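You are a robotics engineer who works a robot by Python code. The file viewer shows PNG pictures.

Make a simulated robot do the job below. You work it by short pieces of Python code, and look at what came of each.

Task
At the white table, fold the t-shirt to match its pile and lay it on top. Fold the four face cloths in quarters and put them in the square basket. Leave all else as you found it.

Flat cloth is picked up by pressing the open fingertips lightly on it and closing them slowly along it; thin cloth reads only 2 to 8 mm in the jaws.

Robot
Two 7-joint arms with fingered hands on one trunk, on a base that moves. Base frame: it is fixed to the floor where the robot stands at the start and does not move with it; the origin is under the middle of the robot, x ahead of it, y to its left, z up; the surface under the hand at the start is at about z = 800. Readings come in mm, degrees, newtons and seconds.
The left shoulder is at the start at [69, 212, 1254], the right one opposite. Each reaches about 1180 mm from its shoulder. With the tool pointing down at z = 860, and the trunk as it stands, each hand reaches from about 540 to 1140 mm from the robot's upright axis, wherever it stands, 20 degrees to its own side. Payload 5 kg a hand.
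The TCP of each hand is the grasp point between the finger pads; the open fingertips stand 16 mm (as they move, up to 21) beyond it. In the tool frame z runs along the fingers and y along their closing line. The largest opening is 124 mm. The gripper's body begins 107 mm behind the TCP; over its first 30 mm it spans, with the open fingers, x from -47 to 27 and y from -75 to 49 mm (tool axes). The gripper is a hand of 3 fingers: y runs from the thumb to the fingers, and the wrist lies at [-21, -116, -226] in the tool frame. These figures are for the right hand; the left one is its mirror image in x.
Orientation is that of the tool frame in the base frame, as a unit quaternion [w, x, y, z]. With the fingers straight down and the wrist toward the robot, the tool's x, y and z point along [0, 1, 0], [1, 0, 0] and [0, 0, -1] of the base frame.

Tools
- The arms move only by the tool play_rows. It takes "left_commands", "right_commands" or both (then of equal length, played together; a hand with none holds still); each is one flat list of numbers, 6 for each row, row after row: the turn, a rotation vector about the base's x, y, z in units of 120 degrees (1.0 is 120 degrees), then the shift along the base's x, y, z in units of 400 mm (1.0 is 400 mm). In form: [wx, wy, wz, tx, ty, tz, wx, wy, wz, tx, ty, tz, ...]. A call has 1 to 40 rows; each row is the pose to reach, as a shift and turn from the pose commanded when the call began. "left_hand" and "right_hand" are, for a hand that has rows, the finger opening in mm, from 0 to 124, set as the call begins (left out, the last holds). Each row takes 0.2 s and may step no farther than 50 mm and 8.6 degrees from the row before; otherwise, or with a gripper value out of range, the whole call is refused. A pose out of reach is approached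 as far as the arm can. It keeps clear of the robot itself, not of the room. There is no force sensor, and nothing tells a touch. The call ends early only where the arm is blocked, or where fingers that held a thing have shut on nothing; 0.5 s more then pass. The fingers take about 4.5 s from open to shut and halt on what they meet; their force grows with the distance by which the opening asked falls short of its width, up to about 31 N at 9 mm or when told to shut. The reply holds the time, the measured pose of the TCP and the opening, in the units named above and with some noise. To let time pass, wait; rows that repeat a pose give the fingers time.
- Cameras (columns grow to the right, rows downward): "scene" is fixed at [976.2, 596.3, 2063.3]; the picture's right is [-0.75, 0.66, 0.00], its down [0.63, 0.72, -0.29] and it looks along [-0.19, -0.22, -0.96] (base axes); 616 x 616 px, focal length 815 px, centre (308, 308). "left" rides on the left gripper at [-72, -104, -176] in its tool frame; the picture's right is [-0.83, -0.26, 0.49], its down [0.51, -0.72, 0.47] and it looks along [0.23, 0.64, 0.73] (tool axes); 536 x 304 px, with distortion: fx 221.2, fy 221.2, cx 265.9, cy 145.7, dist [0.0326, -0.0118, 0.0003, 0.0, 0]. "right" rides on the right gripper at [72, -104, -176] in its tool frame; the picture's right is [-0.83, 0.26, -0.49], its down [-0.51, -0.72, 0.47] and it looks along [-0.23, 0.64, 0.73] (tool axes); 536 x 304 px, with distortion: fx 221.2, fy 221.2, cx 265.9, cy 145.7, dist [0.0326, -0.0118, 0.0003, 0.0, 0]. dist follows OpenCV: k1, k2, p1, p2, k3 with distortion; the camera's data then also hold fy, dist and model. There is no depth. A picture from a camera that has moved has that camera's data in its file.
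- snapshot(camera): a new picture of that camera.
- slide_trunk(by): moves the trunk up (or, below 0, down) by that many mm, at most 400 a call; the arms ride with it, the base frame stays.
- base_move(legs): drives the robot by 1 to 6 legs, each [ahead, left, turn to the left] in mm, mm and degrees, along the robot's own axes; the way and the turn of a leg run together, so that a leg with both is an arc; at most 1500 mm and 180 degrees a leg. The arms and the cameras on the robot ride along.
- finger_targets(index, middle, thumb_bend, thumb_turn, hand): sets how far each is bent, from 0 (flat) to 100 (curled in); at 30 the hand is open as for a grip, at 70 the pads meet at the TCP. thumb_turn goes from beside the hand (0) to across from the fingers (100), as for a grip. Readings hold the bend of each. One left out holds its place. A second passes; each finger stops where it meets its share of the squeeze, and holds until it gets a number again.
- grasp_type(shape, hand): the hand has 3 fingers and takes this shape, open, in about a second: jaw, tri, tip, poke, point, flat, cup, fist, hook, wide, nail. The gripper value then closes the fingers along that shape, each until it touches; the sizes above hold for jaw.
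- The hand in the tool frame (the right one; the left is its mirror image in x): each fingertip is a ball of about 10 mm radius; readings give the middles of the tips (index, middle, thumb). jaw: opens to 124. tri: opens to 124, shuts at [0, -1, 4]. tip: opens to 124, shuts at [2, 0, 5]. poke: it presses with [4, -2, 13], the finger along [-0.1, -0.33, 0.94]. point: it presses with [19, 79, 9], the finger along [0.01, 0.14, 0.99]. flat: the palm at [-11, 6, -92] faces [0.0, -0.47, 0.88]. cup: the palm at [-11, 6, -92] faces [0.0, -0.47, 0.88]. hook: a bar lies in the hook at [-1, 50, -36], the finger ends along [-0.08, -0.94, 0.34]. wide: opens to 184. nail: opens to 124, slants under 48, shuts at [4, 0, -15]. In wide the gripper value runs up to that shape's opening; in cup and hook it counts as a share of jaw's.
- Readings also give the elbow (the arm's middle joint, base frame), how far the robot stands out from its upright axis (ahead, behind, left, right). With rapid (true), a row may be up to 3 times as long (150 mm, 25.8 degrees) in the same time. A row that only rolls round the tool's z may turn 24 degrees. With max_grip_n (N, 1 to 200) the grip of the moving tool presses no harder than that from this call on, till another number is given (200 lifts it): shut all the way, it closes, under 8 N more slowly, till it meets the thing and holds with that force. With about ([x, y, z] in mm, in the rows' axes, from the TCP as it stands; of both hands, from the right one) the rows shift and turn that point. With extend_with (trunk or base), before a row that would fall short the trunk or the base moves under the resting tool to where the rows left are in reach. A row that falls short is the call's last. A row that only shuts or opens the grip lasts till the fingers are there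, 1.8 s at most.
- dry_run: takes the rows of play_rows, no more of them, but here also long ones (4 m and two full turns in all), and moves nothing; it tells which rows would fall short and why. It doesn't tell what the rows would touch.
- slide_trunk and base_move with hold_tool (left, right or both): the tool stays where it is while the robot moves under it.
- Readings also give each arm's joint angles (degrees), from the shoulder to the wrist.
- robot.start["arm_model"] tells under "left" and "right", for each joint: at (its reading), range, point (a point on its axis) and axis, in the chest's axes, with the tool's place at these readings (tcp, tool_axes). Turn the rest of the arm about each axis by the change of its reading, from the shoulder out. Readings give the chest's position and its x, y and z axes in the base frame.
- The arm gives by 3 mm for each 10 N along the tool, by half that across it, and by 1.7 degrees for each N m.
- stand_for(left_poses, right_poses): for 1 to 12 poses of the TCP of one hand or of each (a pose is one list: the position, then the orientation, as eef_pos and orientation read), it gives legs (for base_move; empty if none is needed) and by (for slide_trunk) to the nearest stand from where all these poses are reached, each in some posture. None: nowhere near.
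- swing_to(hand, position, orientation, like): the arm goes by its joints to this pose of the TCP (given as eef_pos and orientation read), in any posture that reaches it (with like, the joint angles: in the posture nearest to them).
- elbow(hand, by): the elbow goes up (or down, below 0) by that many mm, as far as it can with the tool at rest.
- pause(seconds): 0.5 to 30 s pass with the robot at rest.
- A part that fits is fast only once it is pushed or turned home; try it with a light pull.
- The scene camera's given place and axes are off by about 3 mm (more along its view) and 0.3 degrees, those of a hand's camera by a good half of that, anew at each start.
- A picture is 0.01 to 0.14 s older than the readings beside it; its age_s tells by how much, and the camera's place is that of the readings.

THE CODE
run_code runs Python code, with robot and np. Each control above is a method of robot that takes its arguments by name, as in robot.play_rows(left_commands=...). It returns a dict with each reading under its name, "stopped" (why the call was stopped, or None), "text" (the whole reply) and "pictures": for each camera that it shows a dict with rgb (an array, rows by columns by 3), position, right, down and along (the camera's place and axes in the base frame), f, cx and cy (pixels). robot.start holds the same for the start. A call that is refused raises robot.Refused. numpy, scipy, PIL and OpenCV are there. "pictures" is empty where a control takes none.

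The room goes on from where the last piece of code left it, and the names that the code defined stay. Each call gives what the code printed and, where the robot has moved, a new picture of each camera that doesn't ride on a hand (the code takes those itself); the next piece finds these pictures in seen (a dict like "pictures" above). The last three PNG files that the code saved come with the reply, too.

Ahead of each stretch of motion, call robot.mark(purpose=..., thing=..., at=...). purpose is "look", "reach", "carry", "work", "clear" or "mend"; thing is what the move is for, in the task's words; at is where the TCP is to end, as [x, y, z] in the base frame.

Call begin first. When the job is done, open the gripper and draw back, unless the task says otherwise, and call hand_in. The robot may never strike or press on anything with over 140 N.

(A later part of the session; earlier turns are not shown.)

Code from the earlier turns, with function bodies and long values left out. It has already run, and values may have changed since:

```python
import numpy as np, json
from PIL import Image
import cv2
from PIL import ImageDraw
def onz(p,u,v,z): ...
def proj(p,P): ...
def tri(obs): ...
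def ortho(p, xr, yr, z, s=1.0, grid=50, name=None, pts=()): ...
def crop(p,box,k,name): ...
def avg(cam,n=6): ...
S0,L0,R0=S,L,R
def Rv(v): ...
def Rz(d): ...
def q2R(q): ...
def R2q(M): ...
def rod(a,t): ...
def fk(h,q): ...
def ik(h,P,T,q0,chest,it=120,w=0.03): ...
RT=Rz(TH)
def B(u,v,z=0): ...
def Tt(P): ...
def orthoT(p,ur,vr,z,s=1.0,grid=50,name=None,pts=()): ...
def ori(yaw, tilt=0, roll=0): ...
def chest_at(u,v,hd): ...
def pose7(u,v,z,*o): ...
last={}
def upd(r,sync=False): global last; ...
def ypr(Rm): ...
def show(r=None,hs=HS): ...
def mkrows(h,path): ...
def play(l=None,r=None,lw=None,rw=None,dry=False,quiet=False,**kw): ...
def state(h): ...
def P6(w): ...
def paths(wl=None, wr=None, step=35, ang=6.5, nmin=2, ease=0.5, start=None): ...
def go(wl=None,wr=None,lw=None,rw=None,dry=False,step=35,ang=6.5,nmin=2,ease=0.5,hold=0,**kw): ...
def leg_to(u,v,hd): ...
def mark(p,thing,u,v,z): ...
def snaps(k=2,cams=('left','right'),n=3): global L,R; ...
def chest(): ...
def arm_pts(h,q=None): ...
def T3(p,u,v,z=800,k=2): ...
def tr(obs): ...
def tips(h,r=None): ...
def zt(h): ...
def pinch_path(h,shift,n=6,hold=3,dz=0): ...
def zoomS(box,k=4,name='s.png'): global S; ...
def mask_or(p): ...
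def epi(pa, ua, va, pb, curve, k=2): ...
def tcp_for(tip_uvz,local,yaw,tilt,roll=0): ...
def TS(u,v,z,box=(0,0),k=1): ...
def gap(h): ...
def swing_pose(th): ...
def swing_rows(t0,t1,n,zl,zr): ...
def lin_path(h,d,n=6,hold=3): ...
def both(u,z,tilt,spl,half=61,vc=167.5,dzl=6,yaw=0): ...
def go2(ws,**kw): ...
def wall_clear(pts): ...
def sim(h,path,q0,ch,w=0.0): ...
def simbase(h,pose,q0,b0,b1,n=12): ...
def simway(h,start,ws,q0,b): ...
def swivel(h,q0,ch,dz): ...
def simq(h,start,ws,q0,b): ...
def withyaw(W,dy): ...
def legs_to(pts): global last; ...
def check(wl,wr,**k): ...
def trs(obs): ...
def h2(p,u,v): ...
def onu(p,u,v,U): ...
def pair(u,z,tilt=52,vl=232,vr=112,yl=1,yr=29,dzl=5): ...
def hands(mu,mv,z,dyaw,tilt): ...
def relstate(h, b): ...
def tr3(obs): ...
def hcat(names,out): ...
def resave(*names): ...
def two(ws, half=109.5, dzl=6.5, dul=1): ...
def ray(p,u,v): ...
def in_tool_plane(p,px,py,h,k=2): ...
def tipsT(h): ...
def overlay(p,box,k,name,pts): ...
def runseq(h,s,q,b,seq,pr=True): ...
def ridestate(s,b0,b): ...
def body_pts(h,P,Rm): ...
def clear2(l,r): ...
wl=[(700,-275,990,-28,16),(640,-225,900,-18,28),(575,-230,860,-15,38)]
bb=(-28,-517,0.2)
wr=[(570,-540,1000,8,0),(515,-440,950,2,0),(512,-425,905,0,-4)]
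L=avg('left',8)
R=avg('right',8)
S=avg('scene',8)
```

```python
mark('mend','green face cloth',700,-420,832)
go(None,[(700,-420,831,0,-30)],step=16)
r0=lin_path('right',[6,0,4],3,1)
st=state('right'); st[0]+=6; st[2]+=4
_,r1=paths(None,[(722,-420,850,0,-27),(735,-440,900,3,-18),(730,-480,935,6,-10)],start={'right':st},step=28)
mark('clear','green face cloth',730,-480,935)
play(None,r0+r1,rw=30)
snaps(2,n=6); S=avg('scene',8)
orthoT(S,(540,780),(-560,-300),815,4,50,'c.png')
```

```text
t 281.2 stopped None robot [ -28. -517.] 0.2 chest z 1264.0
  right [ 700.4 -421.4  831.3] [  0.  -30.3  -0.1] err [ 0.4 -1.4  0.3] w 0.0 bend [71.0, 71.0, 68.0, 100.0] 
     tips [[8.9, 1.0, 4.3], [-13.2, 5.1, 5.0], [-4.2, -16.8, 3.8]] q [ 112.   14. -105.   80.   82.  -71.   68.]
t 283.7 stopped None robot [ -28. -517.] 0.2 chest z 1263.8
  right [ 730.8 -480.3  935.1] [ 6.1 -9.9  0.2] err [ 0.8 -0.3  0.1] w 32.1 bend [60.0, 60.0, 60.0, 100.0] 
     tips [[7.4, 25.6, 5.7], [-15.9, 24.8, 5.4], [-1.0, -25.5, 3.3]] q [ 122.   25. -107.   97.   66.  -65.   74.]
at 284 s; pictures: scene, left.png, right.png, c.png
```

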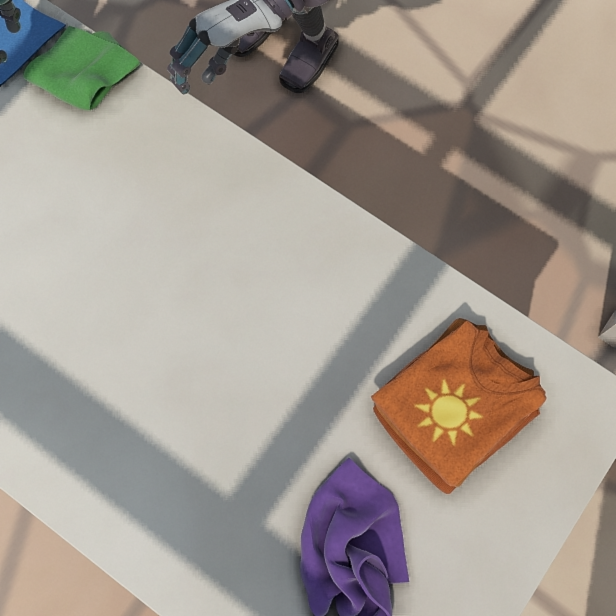

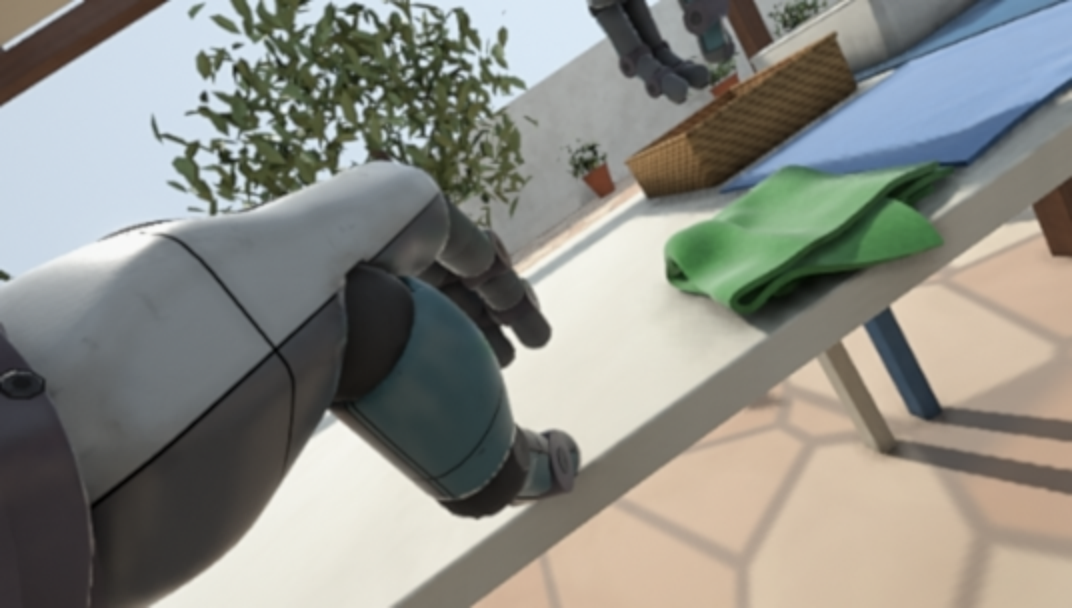

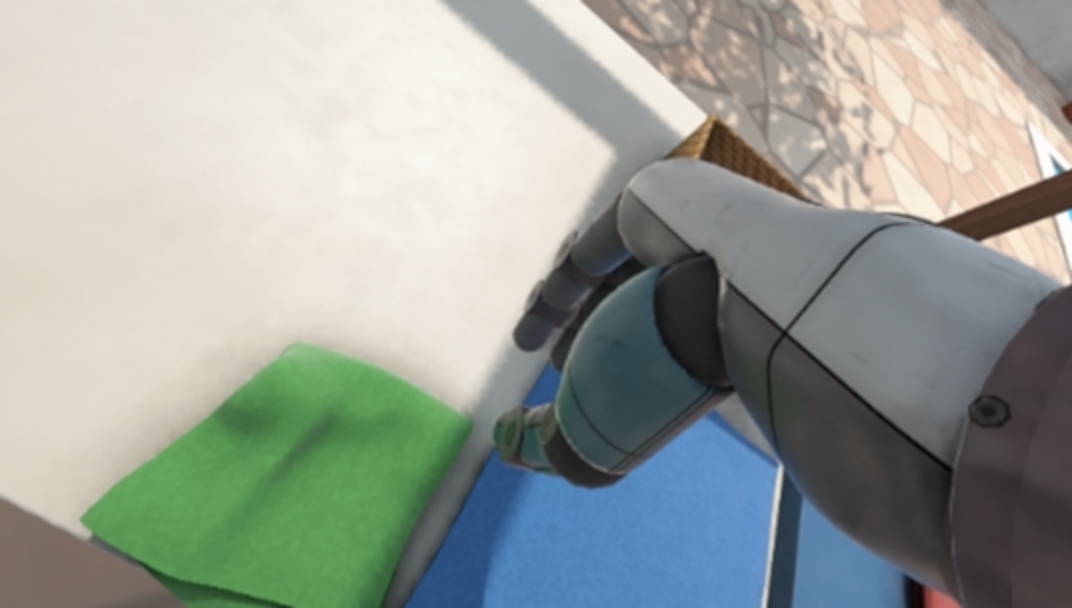

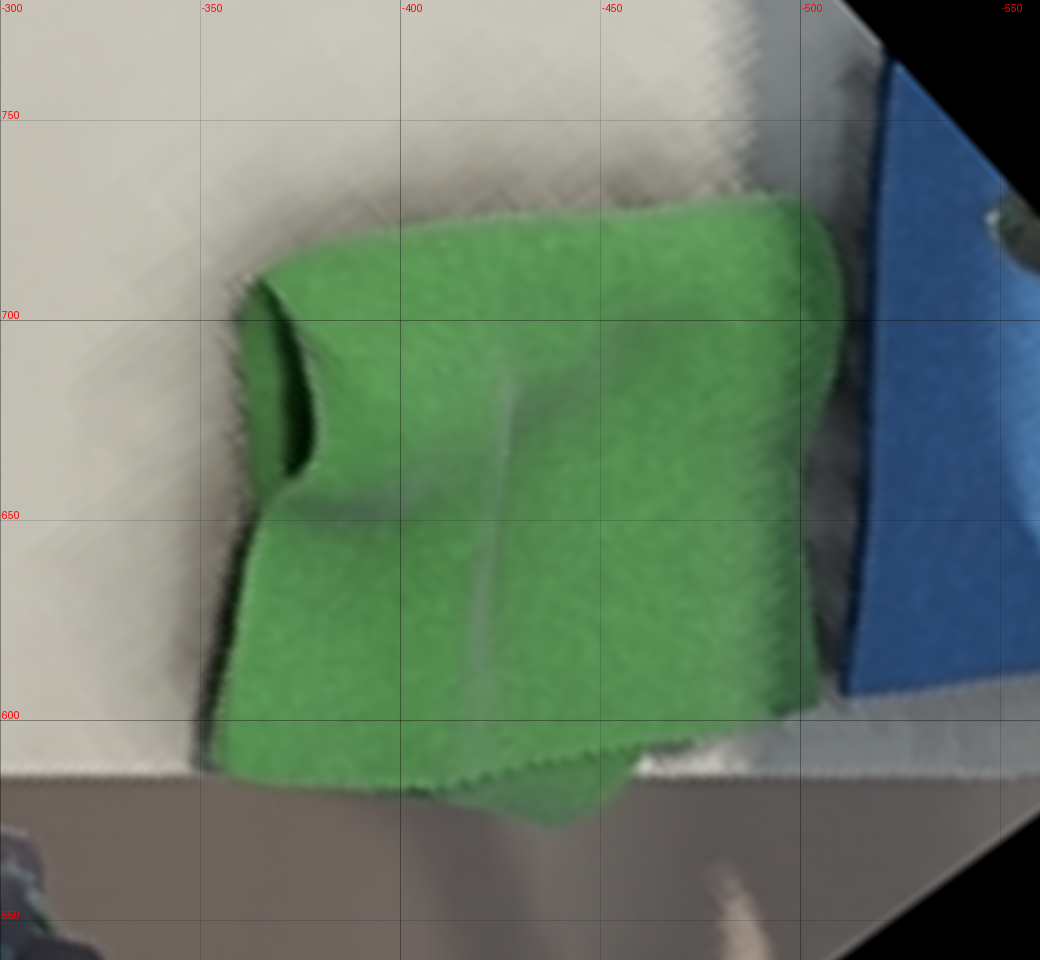

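```python
L=avg('left',16)
im=L['rgb'][70:170,325:485].astype(np.float32); im=np.clip((im/255)**0.75*255,0,255).astype(np.uint8)
im=cv2.resize(im,None,fx=9,fy=9,interpolation=cv2.INTER_LANCZOS4); bl=cv2.GaussianBlur(im,(0,0),9); im=cv2.addWeighted(im,2.0,bl,-1.0,0)
Image.fromarray(im).save('a.png')
crop(avg('right',8),(20,160,260,304),5,'b.png')
```

```text
at 284 s; pictures: a.png, b.png
```

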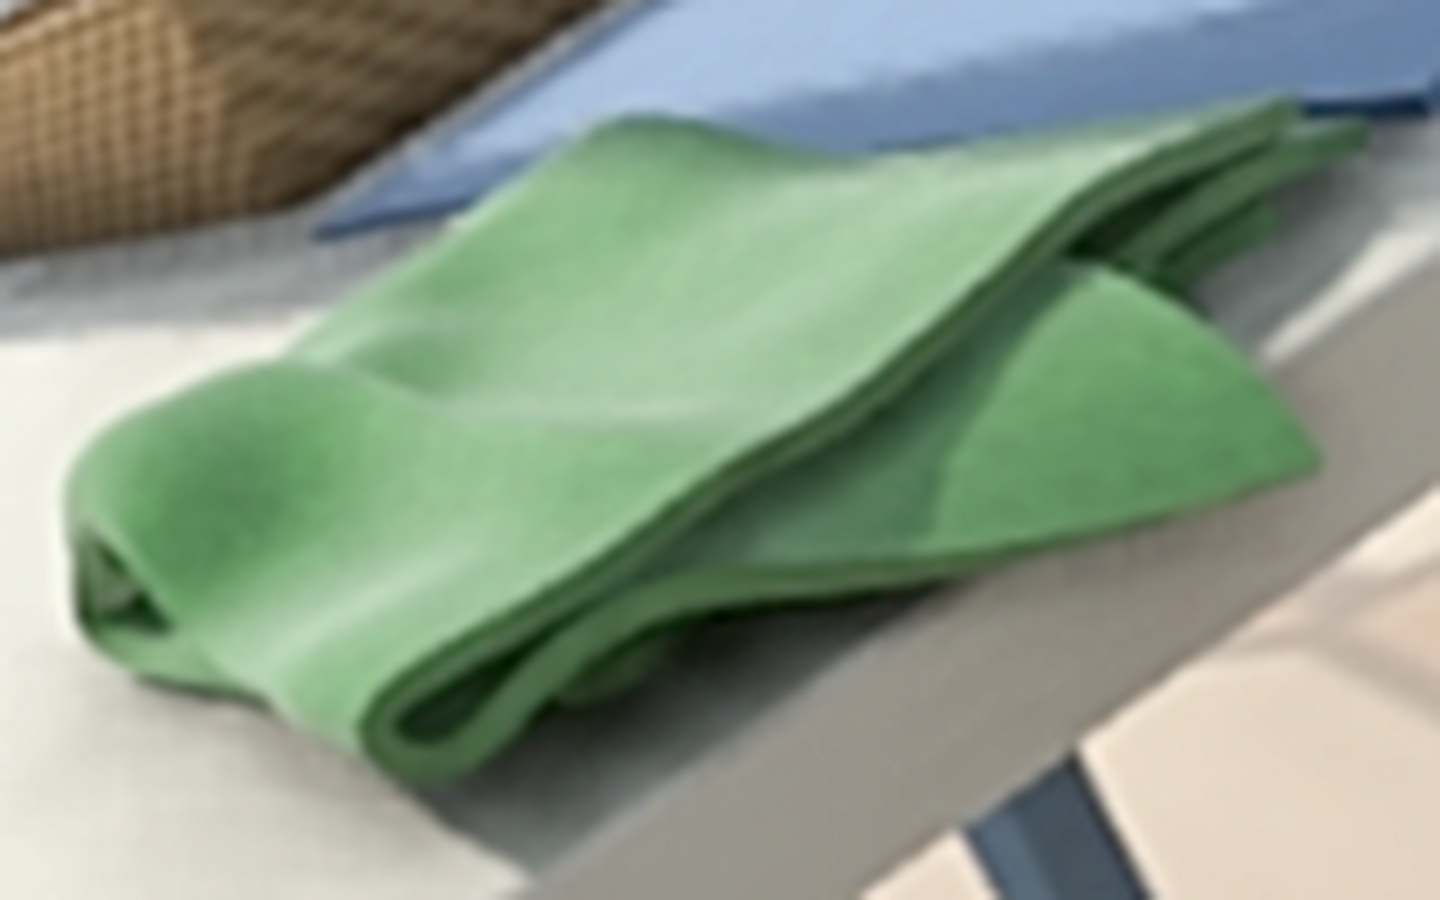

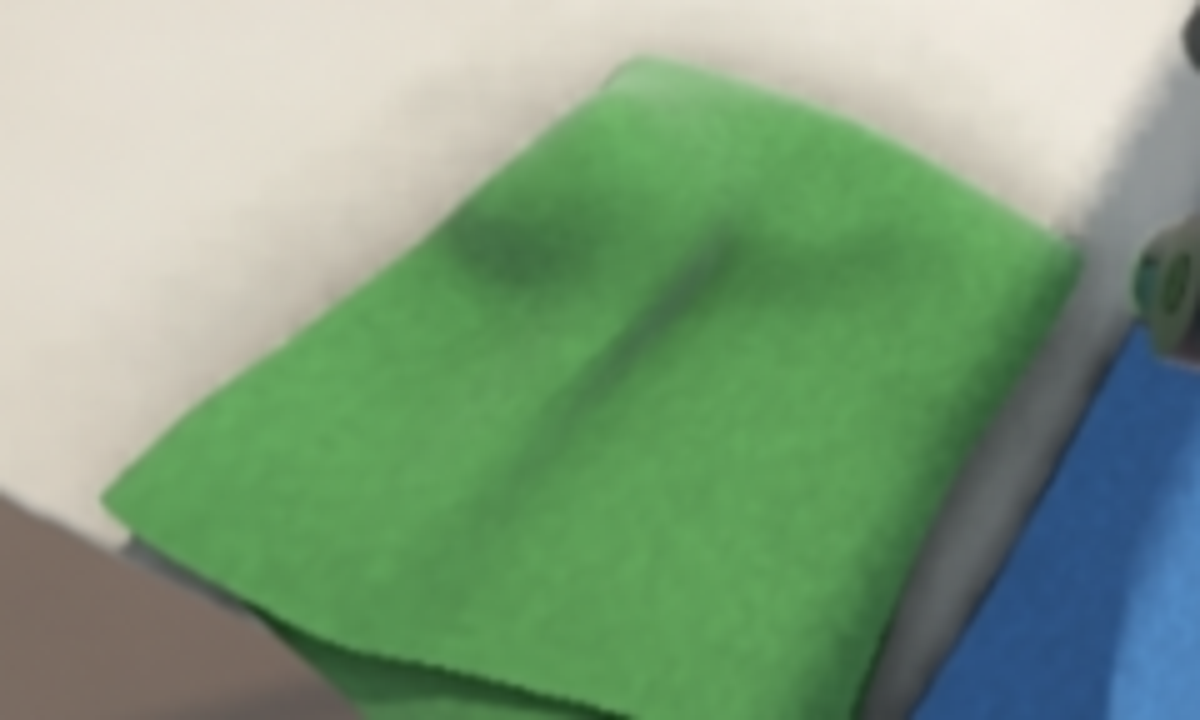

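```python
S=avg('scene',16)
im=S['rgb'][440:616,280:430].astype(np.float32); im=np.clip((im/255)**0.7*255,0,255).astype(np.uint8)
im=cv2.resize(im,None,fx=7,fy=7,interpolation=cv2.INTER_LANCZOS4); bl=cv2.GaussianBlur(im,(0,0),7); im=cv2.addWeighted(im,1.8,bl,-0.8,0)
Image.fromarray(im).save('a.png')
orthoT(S,(890,1190),(290,590),803,3.5,50,'b.png')
crop(L0,(195,55,295,130),10,'c.png')
```

```text
at 284 s; pictures: a.png, b.png, c.png
```

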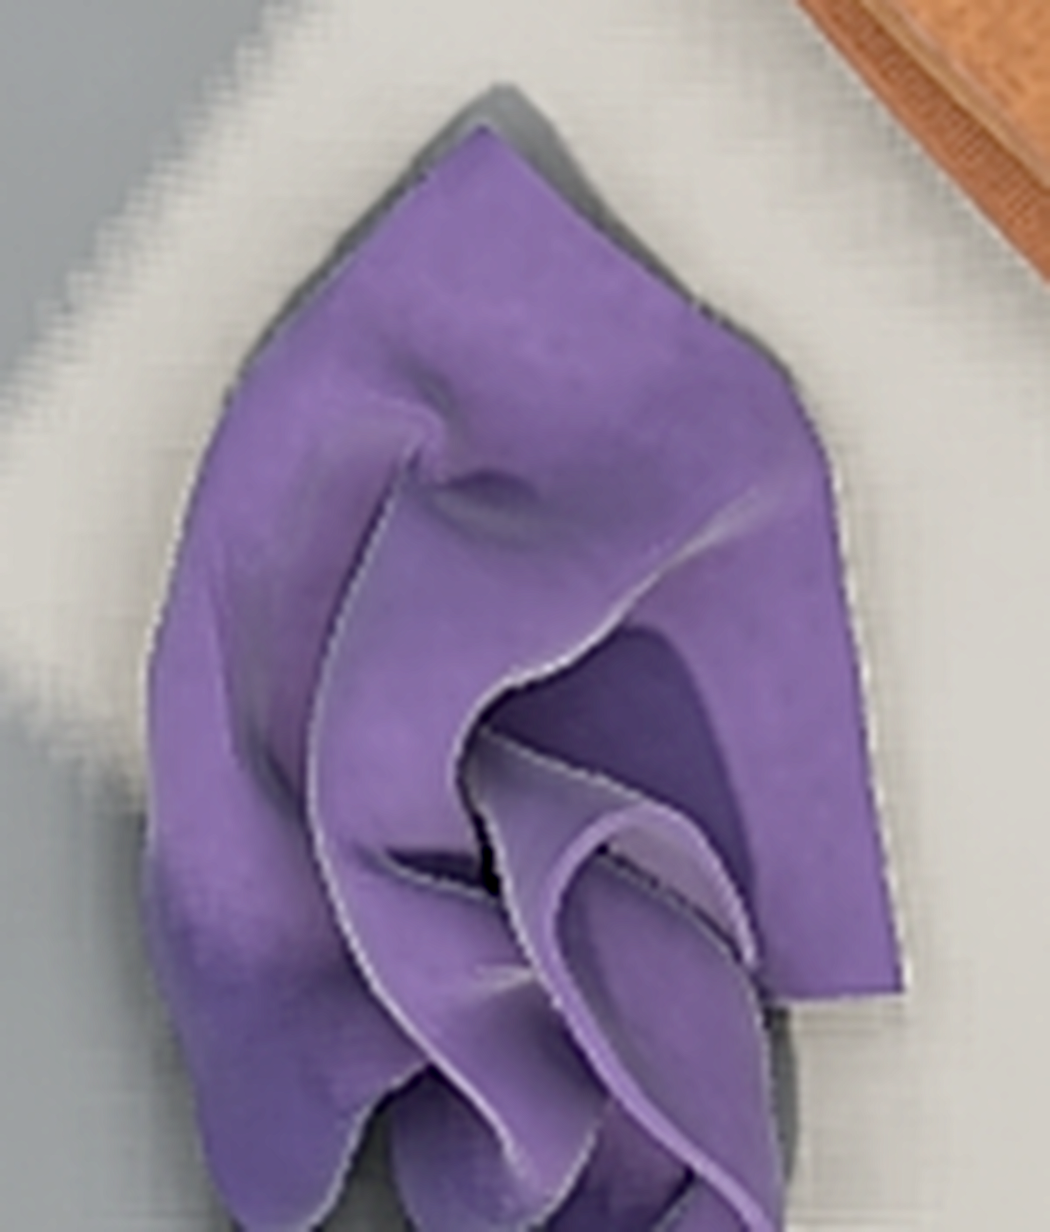

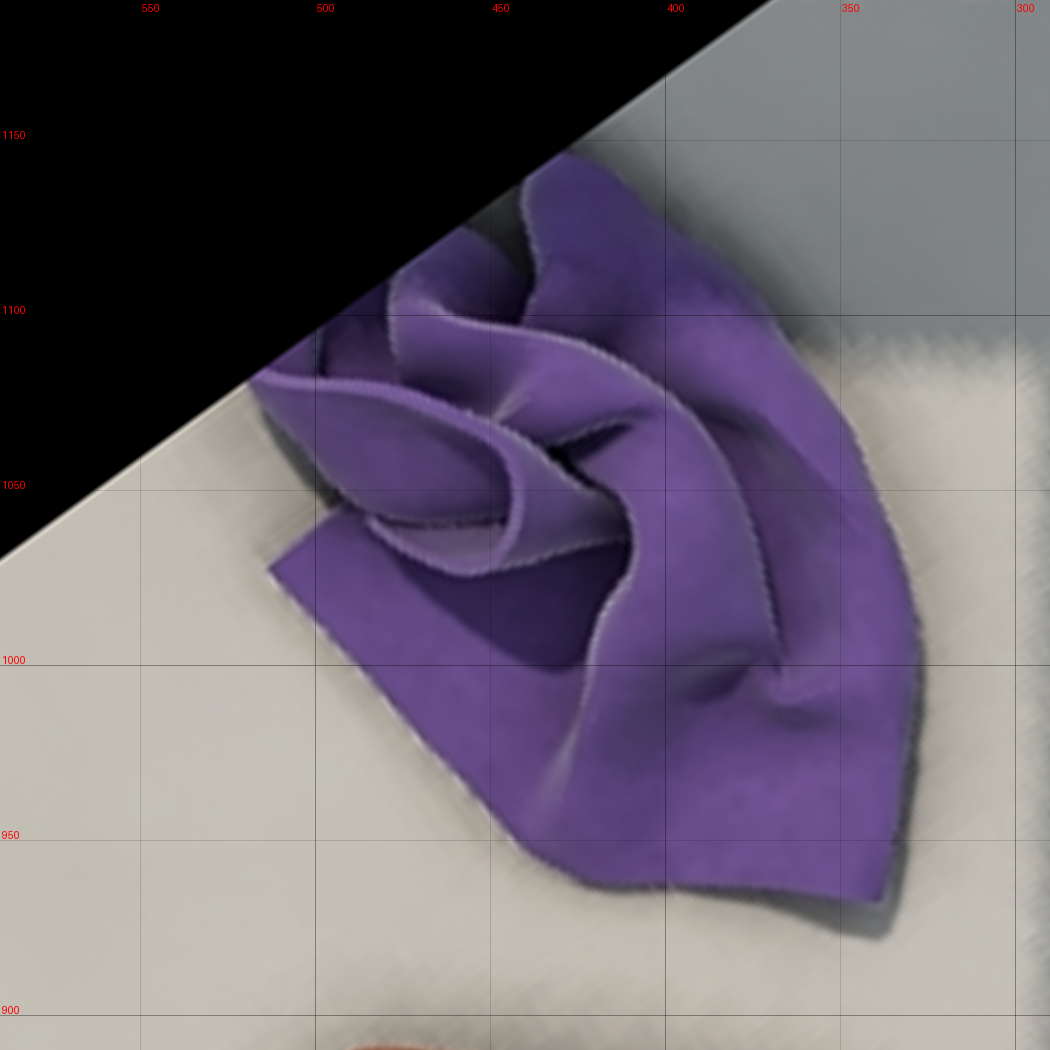

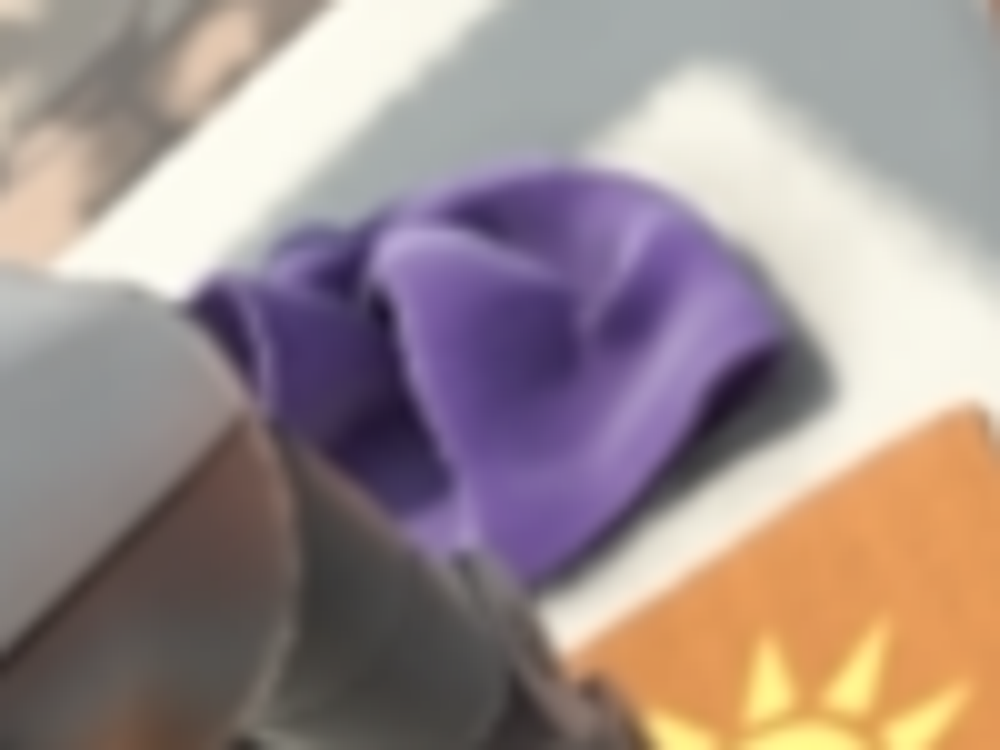

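```python
def Lz(x,y): return (L,(x+.5)/9-.5+325,(y+.5)/9-.5+70)
def Sxy(u,v,z): 
    x,y=proj(S,B(u,v,z)); return (S,float(x),float(y))
print('A',trs([Lz(1320,460),Sxy(573,-438,815)]),trs([Lz(1320,460),Sxy(577,-447,815)]))
print('B',trs([Lz(1290,100),Sxy(603,-504,815)]))
print('tube end',trs([Lz(400,770),Sxy(586,-352,815)]))
o,d=ray(*Lz(1320,460)); o=Tt(o); d=RT.T@d
for z in (810,800,790,780): print(z,(o+d*(z-o[2])/d[2]).round(1))
im=S['rgb'][15:120,15:150].astype(np.float32); im=np.clip((im/255)**0.7*255,0,255).astype(np.uint8)
im=cv2.resize(im,None,fx=9,fy=9,interpolation=cv2.INTER_LANCZOS4); I=Image.fromarray(im); dd=ImageDraw.Draw(I)
for z in (820,810,800,790,780):
    x,y=proj(S,B(*(o+d*(z-o[2])/d[2]))); x=(x+.5-15)*9; y=(y+.5-15)*9; dd.ellipse([x-3,y-3,x+3,y+3],outline=(255,0,0)); dd.text((x+4,y),str(z),fill=(255,255,0))
I.save('a.png')
```

```text
A (array([ 570.1, -441.9,  803.4]), [3.1, 3.1]) (array([ 574.8, -449.2,  801.4]), [5.9, 5.9])
B (array([ 608.1, -494.9,  822.2]), [3.6, 3.6])
tube end (array([ 590.3, -344.1,  824. ]), [2.3, 2.3])
810 [ 558.4 -427.5  810. ]
800 [ 573.3 -441.7  800. ]
790 [ 588.2 -455.9  790. ]
780 [ 603.1 -470.1  780. ]
at 284 s; pictures: a.png
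```

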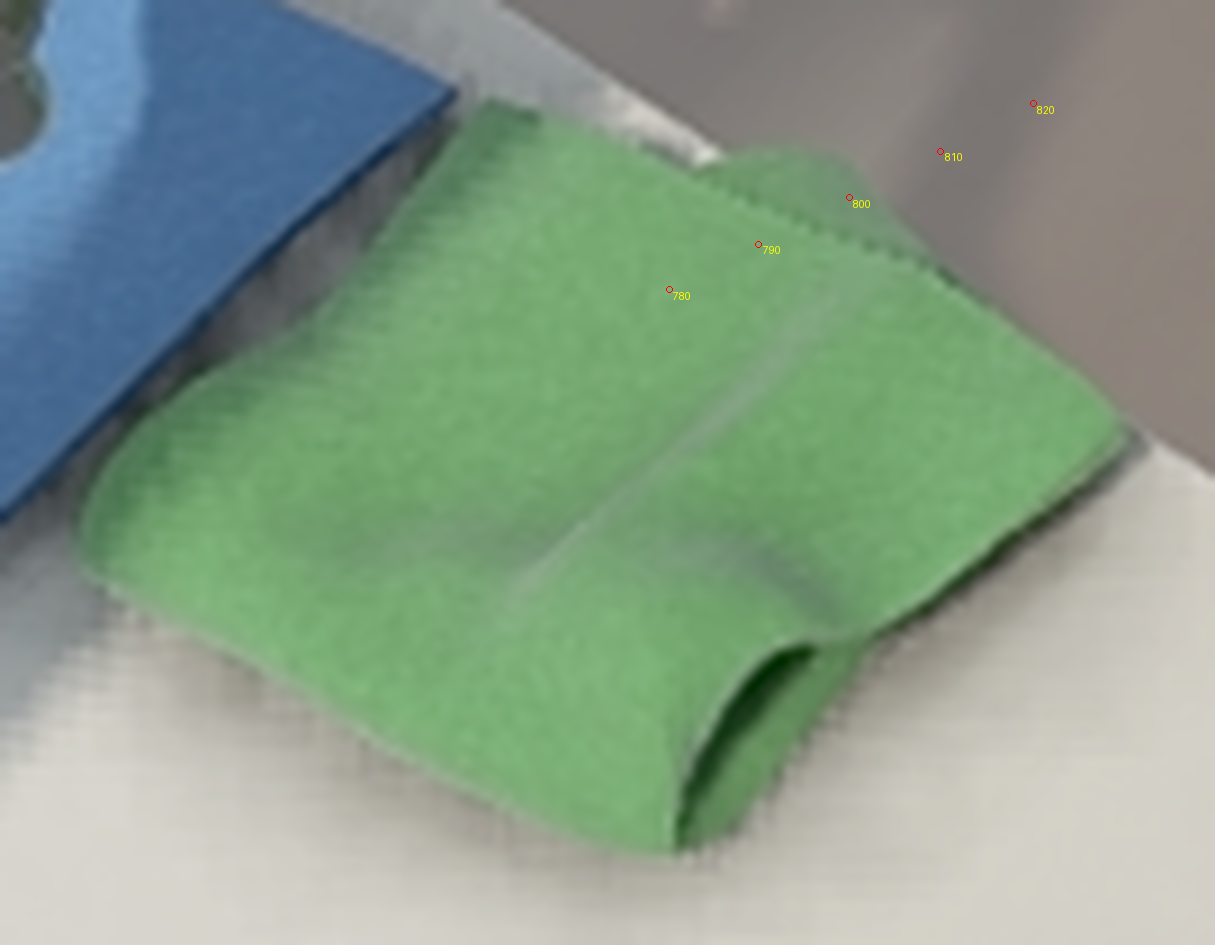

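```python
TH26=[0,-23.5,3.7]
e=tcp_for((528,-438,778),TH26,-3,56); print(np.round(e))
wl=[(525,-290,825,-8,48),(515,-390,803,-4,55),e]
wr=[(715,-540,942,15,-8),(675,-620,942,28,-6),(655,-655,940,35,-5)]
check(wl,wr); print(clear2(*paths(wl,wr))); d=go(wl,wr,dry=True)
assert 'every row is in reach' in d['text']
mark('mend','green face cloth',*e[:3])
go(wl,wr,lw=26,rw=40,step=30,hold=1)
print(tipsT('left').round(1))
snaps(2,n=6)
```

```text
[ 538. -439.  800.   -3.   56.    0.]
left 7 err 0.0 wall 428 j4 132.0 q [  70.   45. -106.  123.  -60.  -90.  107.] elb [280.  10. 987.]
right 7 err 0.0 wall 1225 j4 115.0 q [ 125.   52. -111.  115.   70.  -47.   37.] elb [  357. -1087.  1291.]
cams 399
213
every row is in reach
left fingertips at the last pose, as now bent (base frame): [[644.0, -316.0, 822.0], [640.0, -294.0, 823.0], [605.0, -315.0, 771.0]]
right fingertips at the last pose, as now bent (base frame): [[793.0, -475.0, 933.0], [810.0, -491.0, 933.0], [764.0, -518.0, 939.0]]
t 286.2 stopped None robot [ -28. -517.] 0.2 chest z 1263.1
  left [ 539.3 -438.5  799.3] [-3.2 56.   0. ] err [ 1.2  0.  -0.3] w 25.2 bend [62.0, 62.0, 62.0, 100.0] 
     tips [[-7.1, 22.0, 4.4], [16.2, 23.1, 4.6], [0.0, -24.7, 3.6]] q [  70.   45. -106.  123.  -59.  -90.  107.]
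  right [ 655.9 -655.   940.2] [35. -5.  0.] err [0.9 0.  0.2] w 40.2 bend [57.0, 57.0, 58.0, 100.0] 
     tips [[8.3, 29.6, 5.1], [-14.9, 30.0, 5.3], [0.1, -30.5, 2.6]] q [ 125.   52. -112.  115.   70.  -47.   36.]
[[ 554.8 -446.5  815.1]
 [ 556.9 -423.3  815.9]
 [ 528.5 -437.9  776.8]]
at 286 s; pictures: scene, left.png, right.png
```

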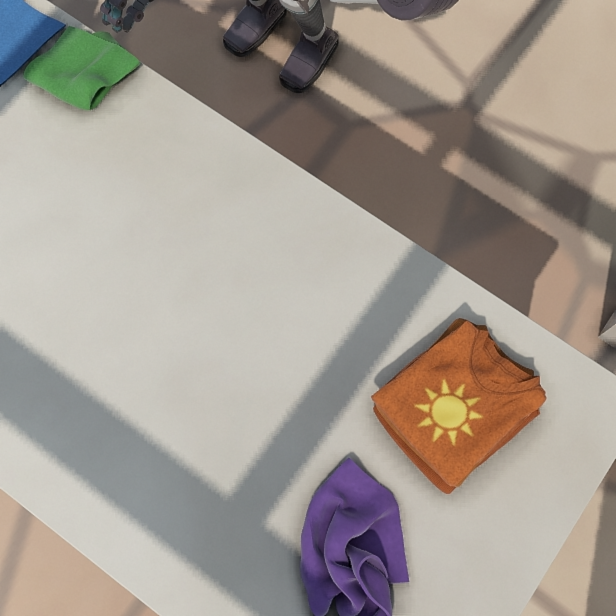

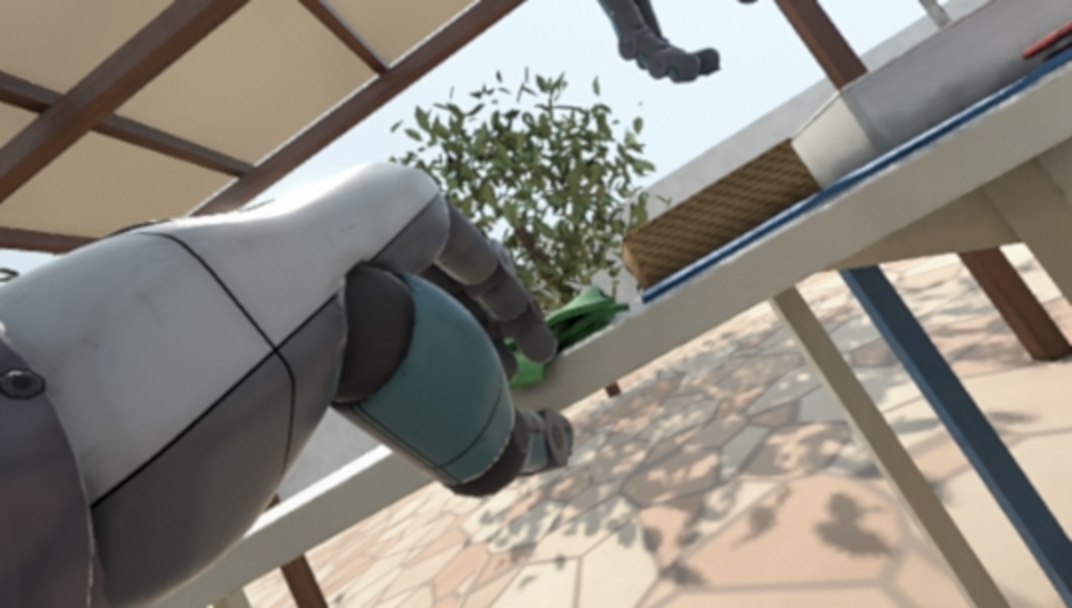

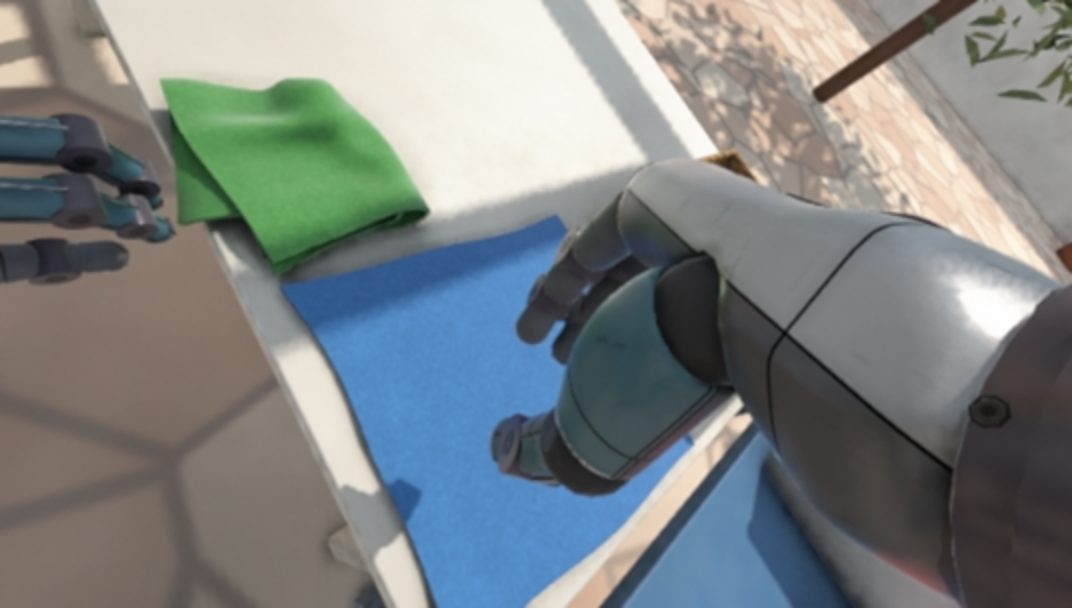

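```python
L=avg('left',10);R=avg('right',10)
overlay(L,(240,125,330,240),9,'a.png',tips('left'))
overlay(R,(30,25,230,150),6,'b.png',tips('left'))
print('A',tr([(L,541,380),(R,180,223)]))
```

```text
A (array([ 565.7, -441. ,  795.7]), [3.6, 3.6])
at 286 s; pictures: a.png, b.png
```

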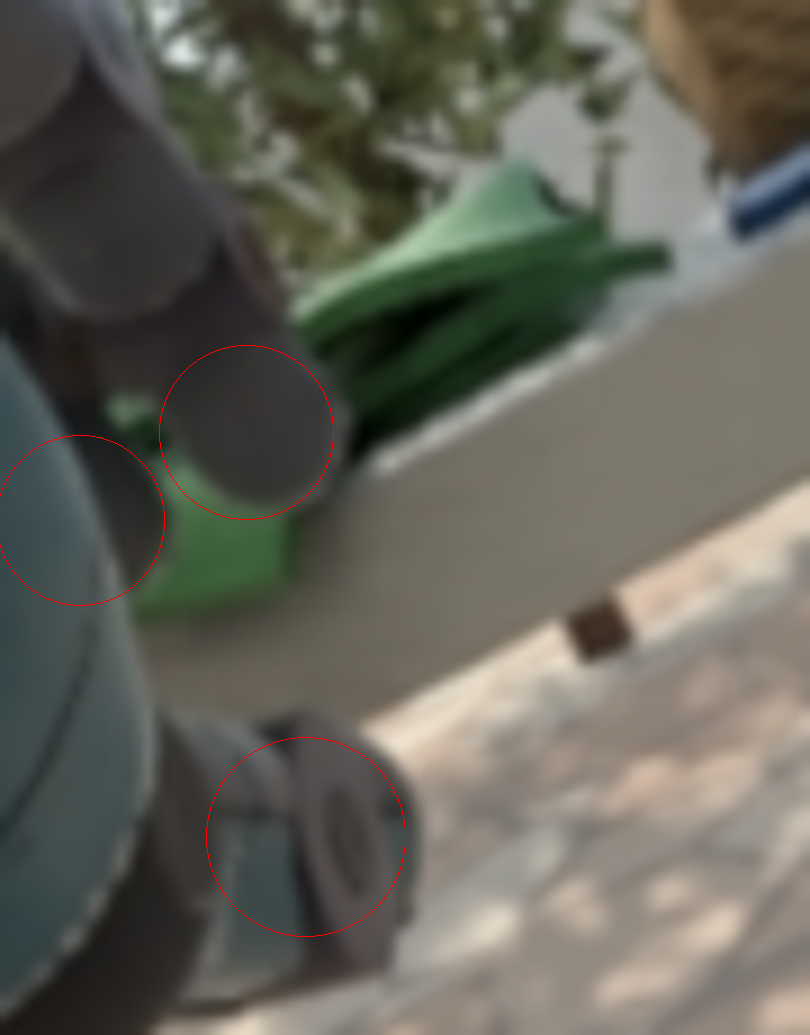

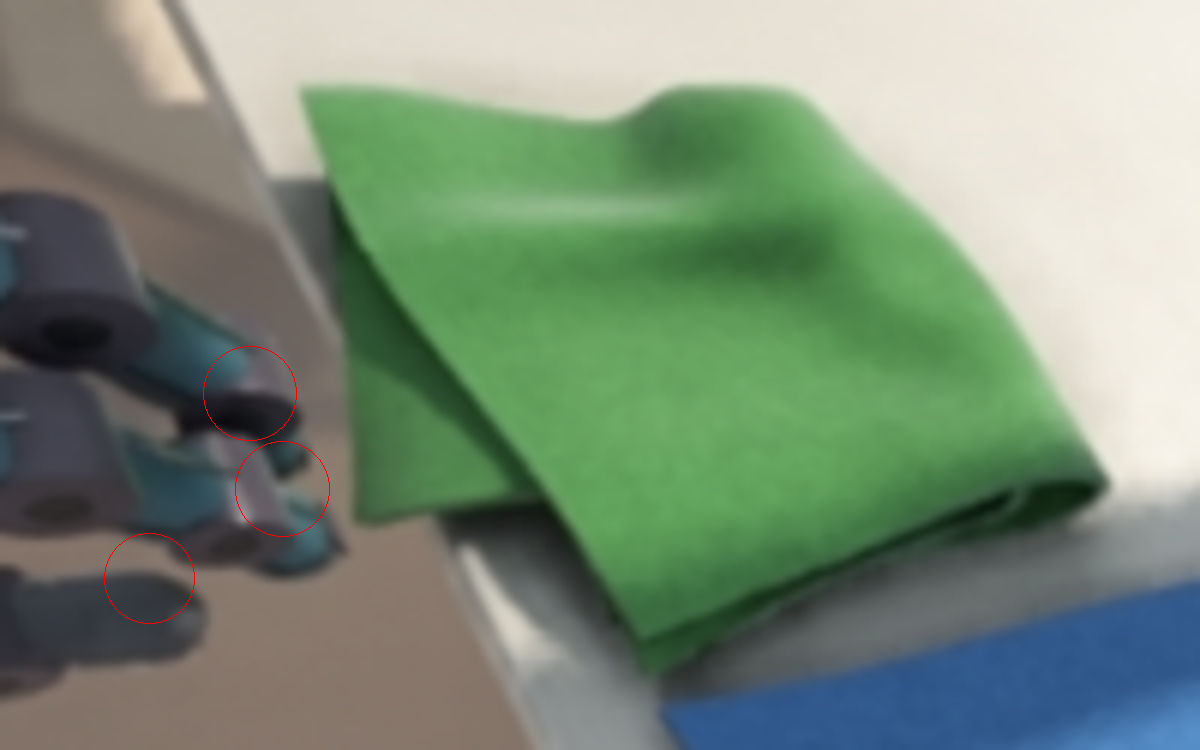

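```python
TH46=[0,-33.5,3.7]
wl=[tcp_for((548,-434,778),TH46,-1,60),tcp_for((566,-432,784),TH46,0,62),tcp_for((566,-432,802),TH46,0,62),tcp_for((570,-432,812),TH46,0,62)]
print(np.round(wl)); check(wl,None,step=9); d=go(wl,None,dry=True,step=9)
assert 'every row is in reach' in d['text']
mark('mend','green face cloth',*wl[-1][:3])
go(wl,None,lw=46,step=8,hold=1)
print(tipsT('left').round(1))
L=avg('left',6);R=avg('right',6)
overlay(L,(230,125,330,250),8,'a.png',tips('left'))
overlay(R,(30,25,230,150),6,'b.png',tips('left'))
```

```text
[[ 562. -434.  809.   -1.   60.    0.]
 [ 578. -432.  815.    0.   62.    0.]
 [ 578. -432.  833.    0.   62.    0.]
 [ 582. -432.  843.    0.   62.    0.]]
left 9 err 0.0 wall 581 j4 123.0 q [  73.   45. -103.  122.  -60.  -91.  106.] elb [298.   5. 998.]
every row is in reach
left fingertips at the last pose, as now bent (base frame): [[679.0, -301.0, 860.0], [675.0, -277.0, 861.0], [656.0, -298.0, 820.0]]
t 288.8 stopped None robot [ -28. -517.] 0.2 chest z 1262.6
  left [ 583.2 -432.6  843. ] [-0.5 61.8  0.4] err [ 0.7 -0.6 -0.3] w 43.1 bend [56.0, 56.0, 56.0, 100.0] 
     tips [[-7.6, 32.0, 4.9], [15.9, 32.1, 5.2], [0.2, -33.7, 4.3]] q [  73.   45. -103.  122.  -60.  -91.  106.]
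[[ 602.6 -440.3  868.9]
 [ 603.  -416.8  868.9]
 [ 571.1 -432.2  811.3]]
at 289 s; pictures: scene, a.png, b.png
```

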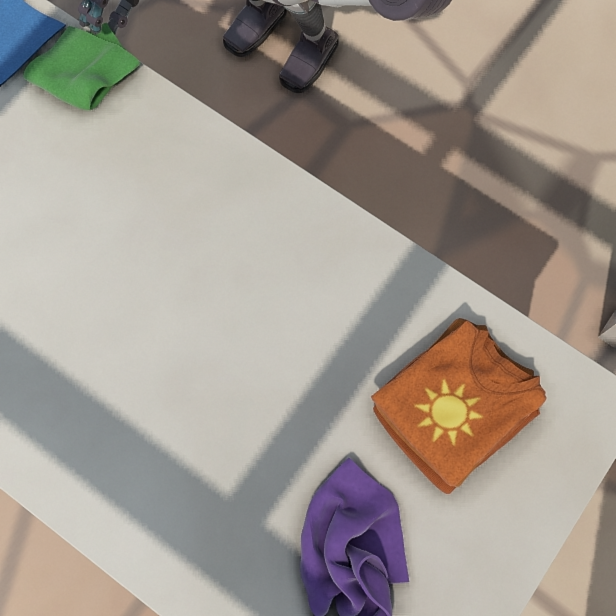

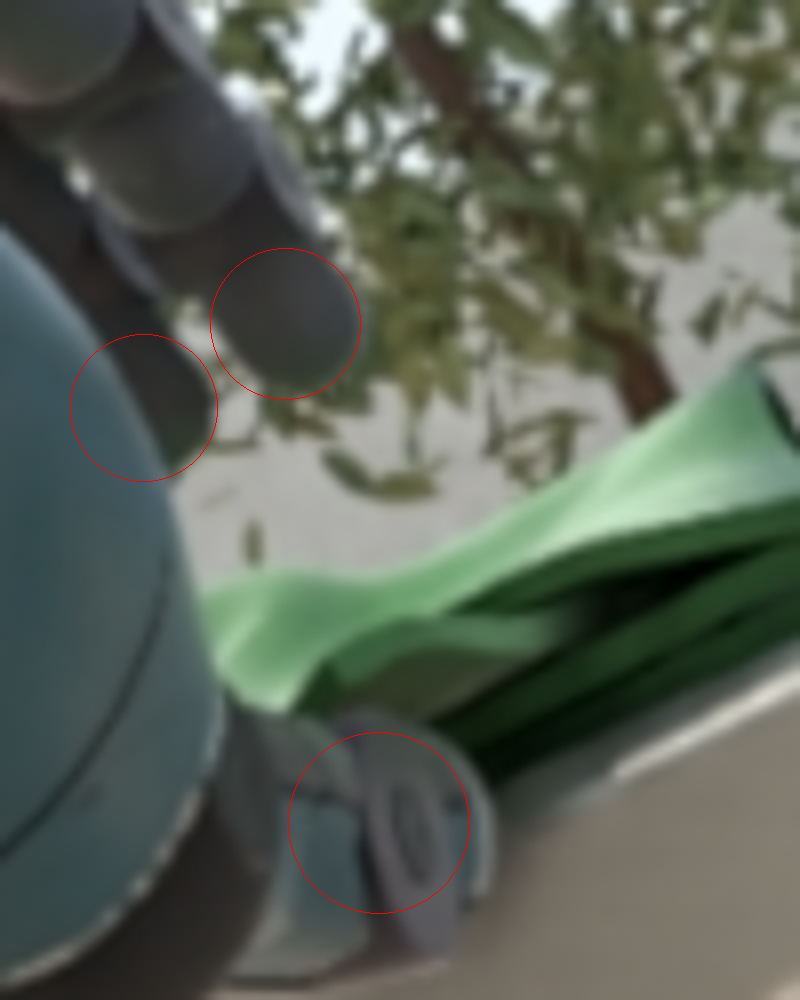

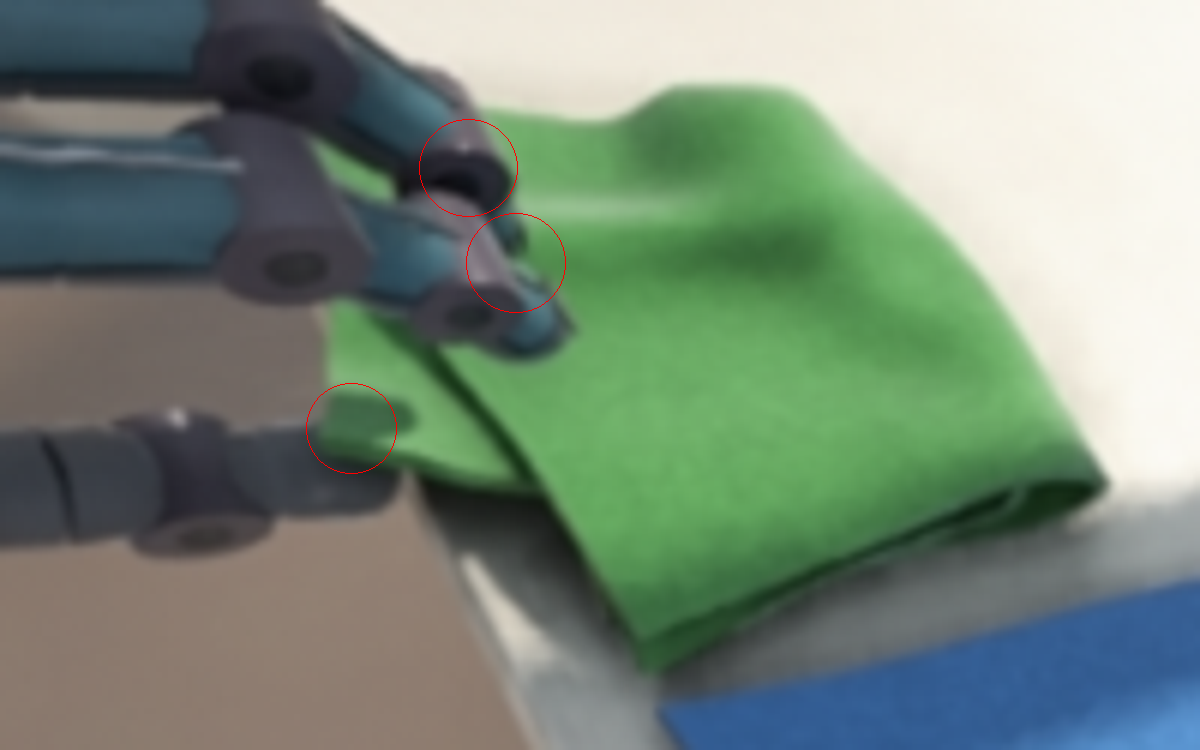

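```python
mark('mend','green face cloth',577,-431,826)
play(lin_path('left',[-9.4+4,1,-17.6+1],5,3),None,lw=0)
print(gap('left'),tipsT('left').round(1))
L=avg('left',6);R=avg('right',6)
overlay(L,(230,125,330,250),8,'a.png',tips('left'))
overlay(R,(30,25,230,150),6,'b.png',tips('left'))
```

```text
t 290.9 stopped None robot [ -28. -517.] 0.2 chest z 1262.7
  left [ 576.6 -432.   826.7] [-0.5 61.7  0.3] err [-0.5 -1.  -0. ] w 0.0 bend [68.0, 70.0, 70.0, 100.0] 
     tips [[-9.0, 6.4, 5.6], [15.7, 7.0, 4.9], [0.0, -13.1, 5.4]] q [  71.   44. -103.  120.  -61.  -91.  107.]
[21.5 25.5] [[ 584.5 -441.1  829.7]
 [ 584.2 -416.4  830.6]
 [ 575.1 -432.   812.6]]
at 292 s; pictures: scene, a.png, b.png
```

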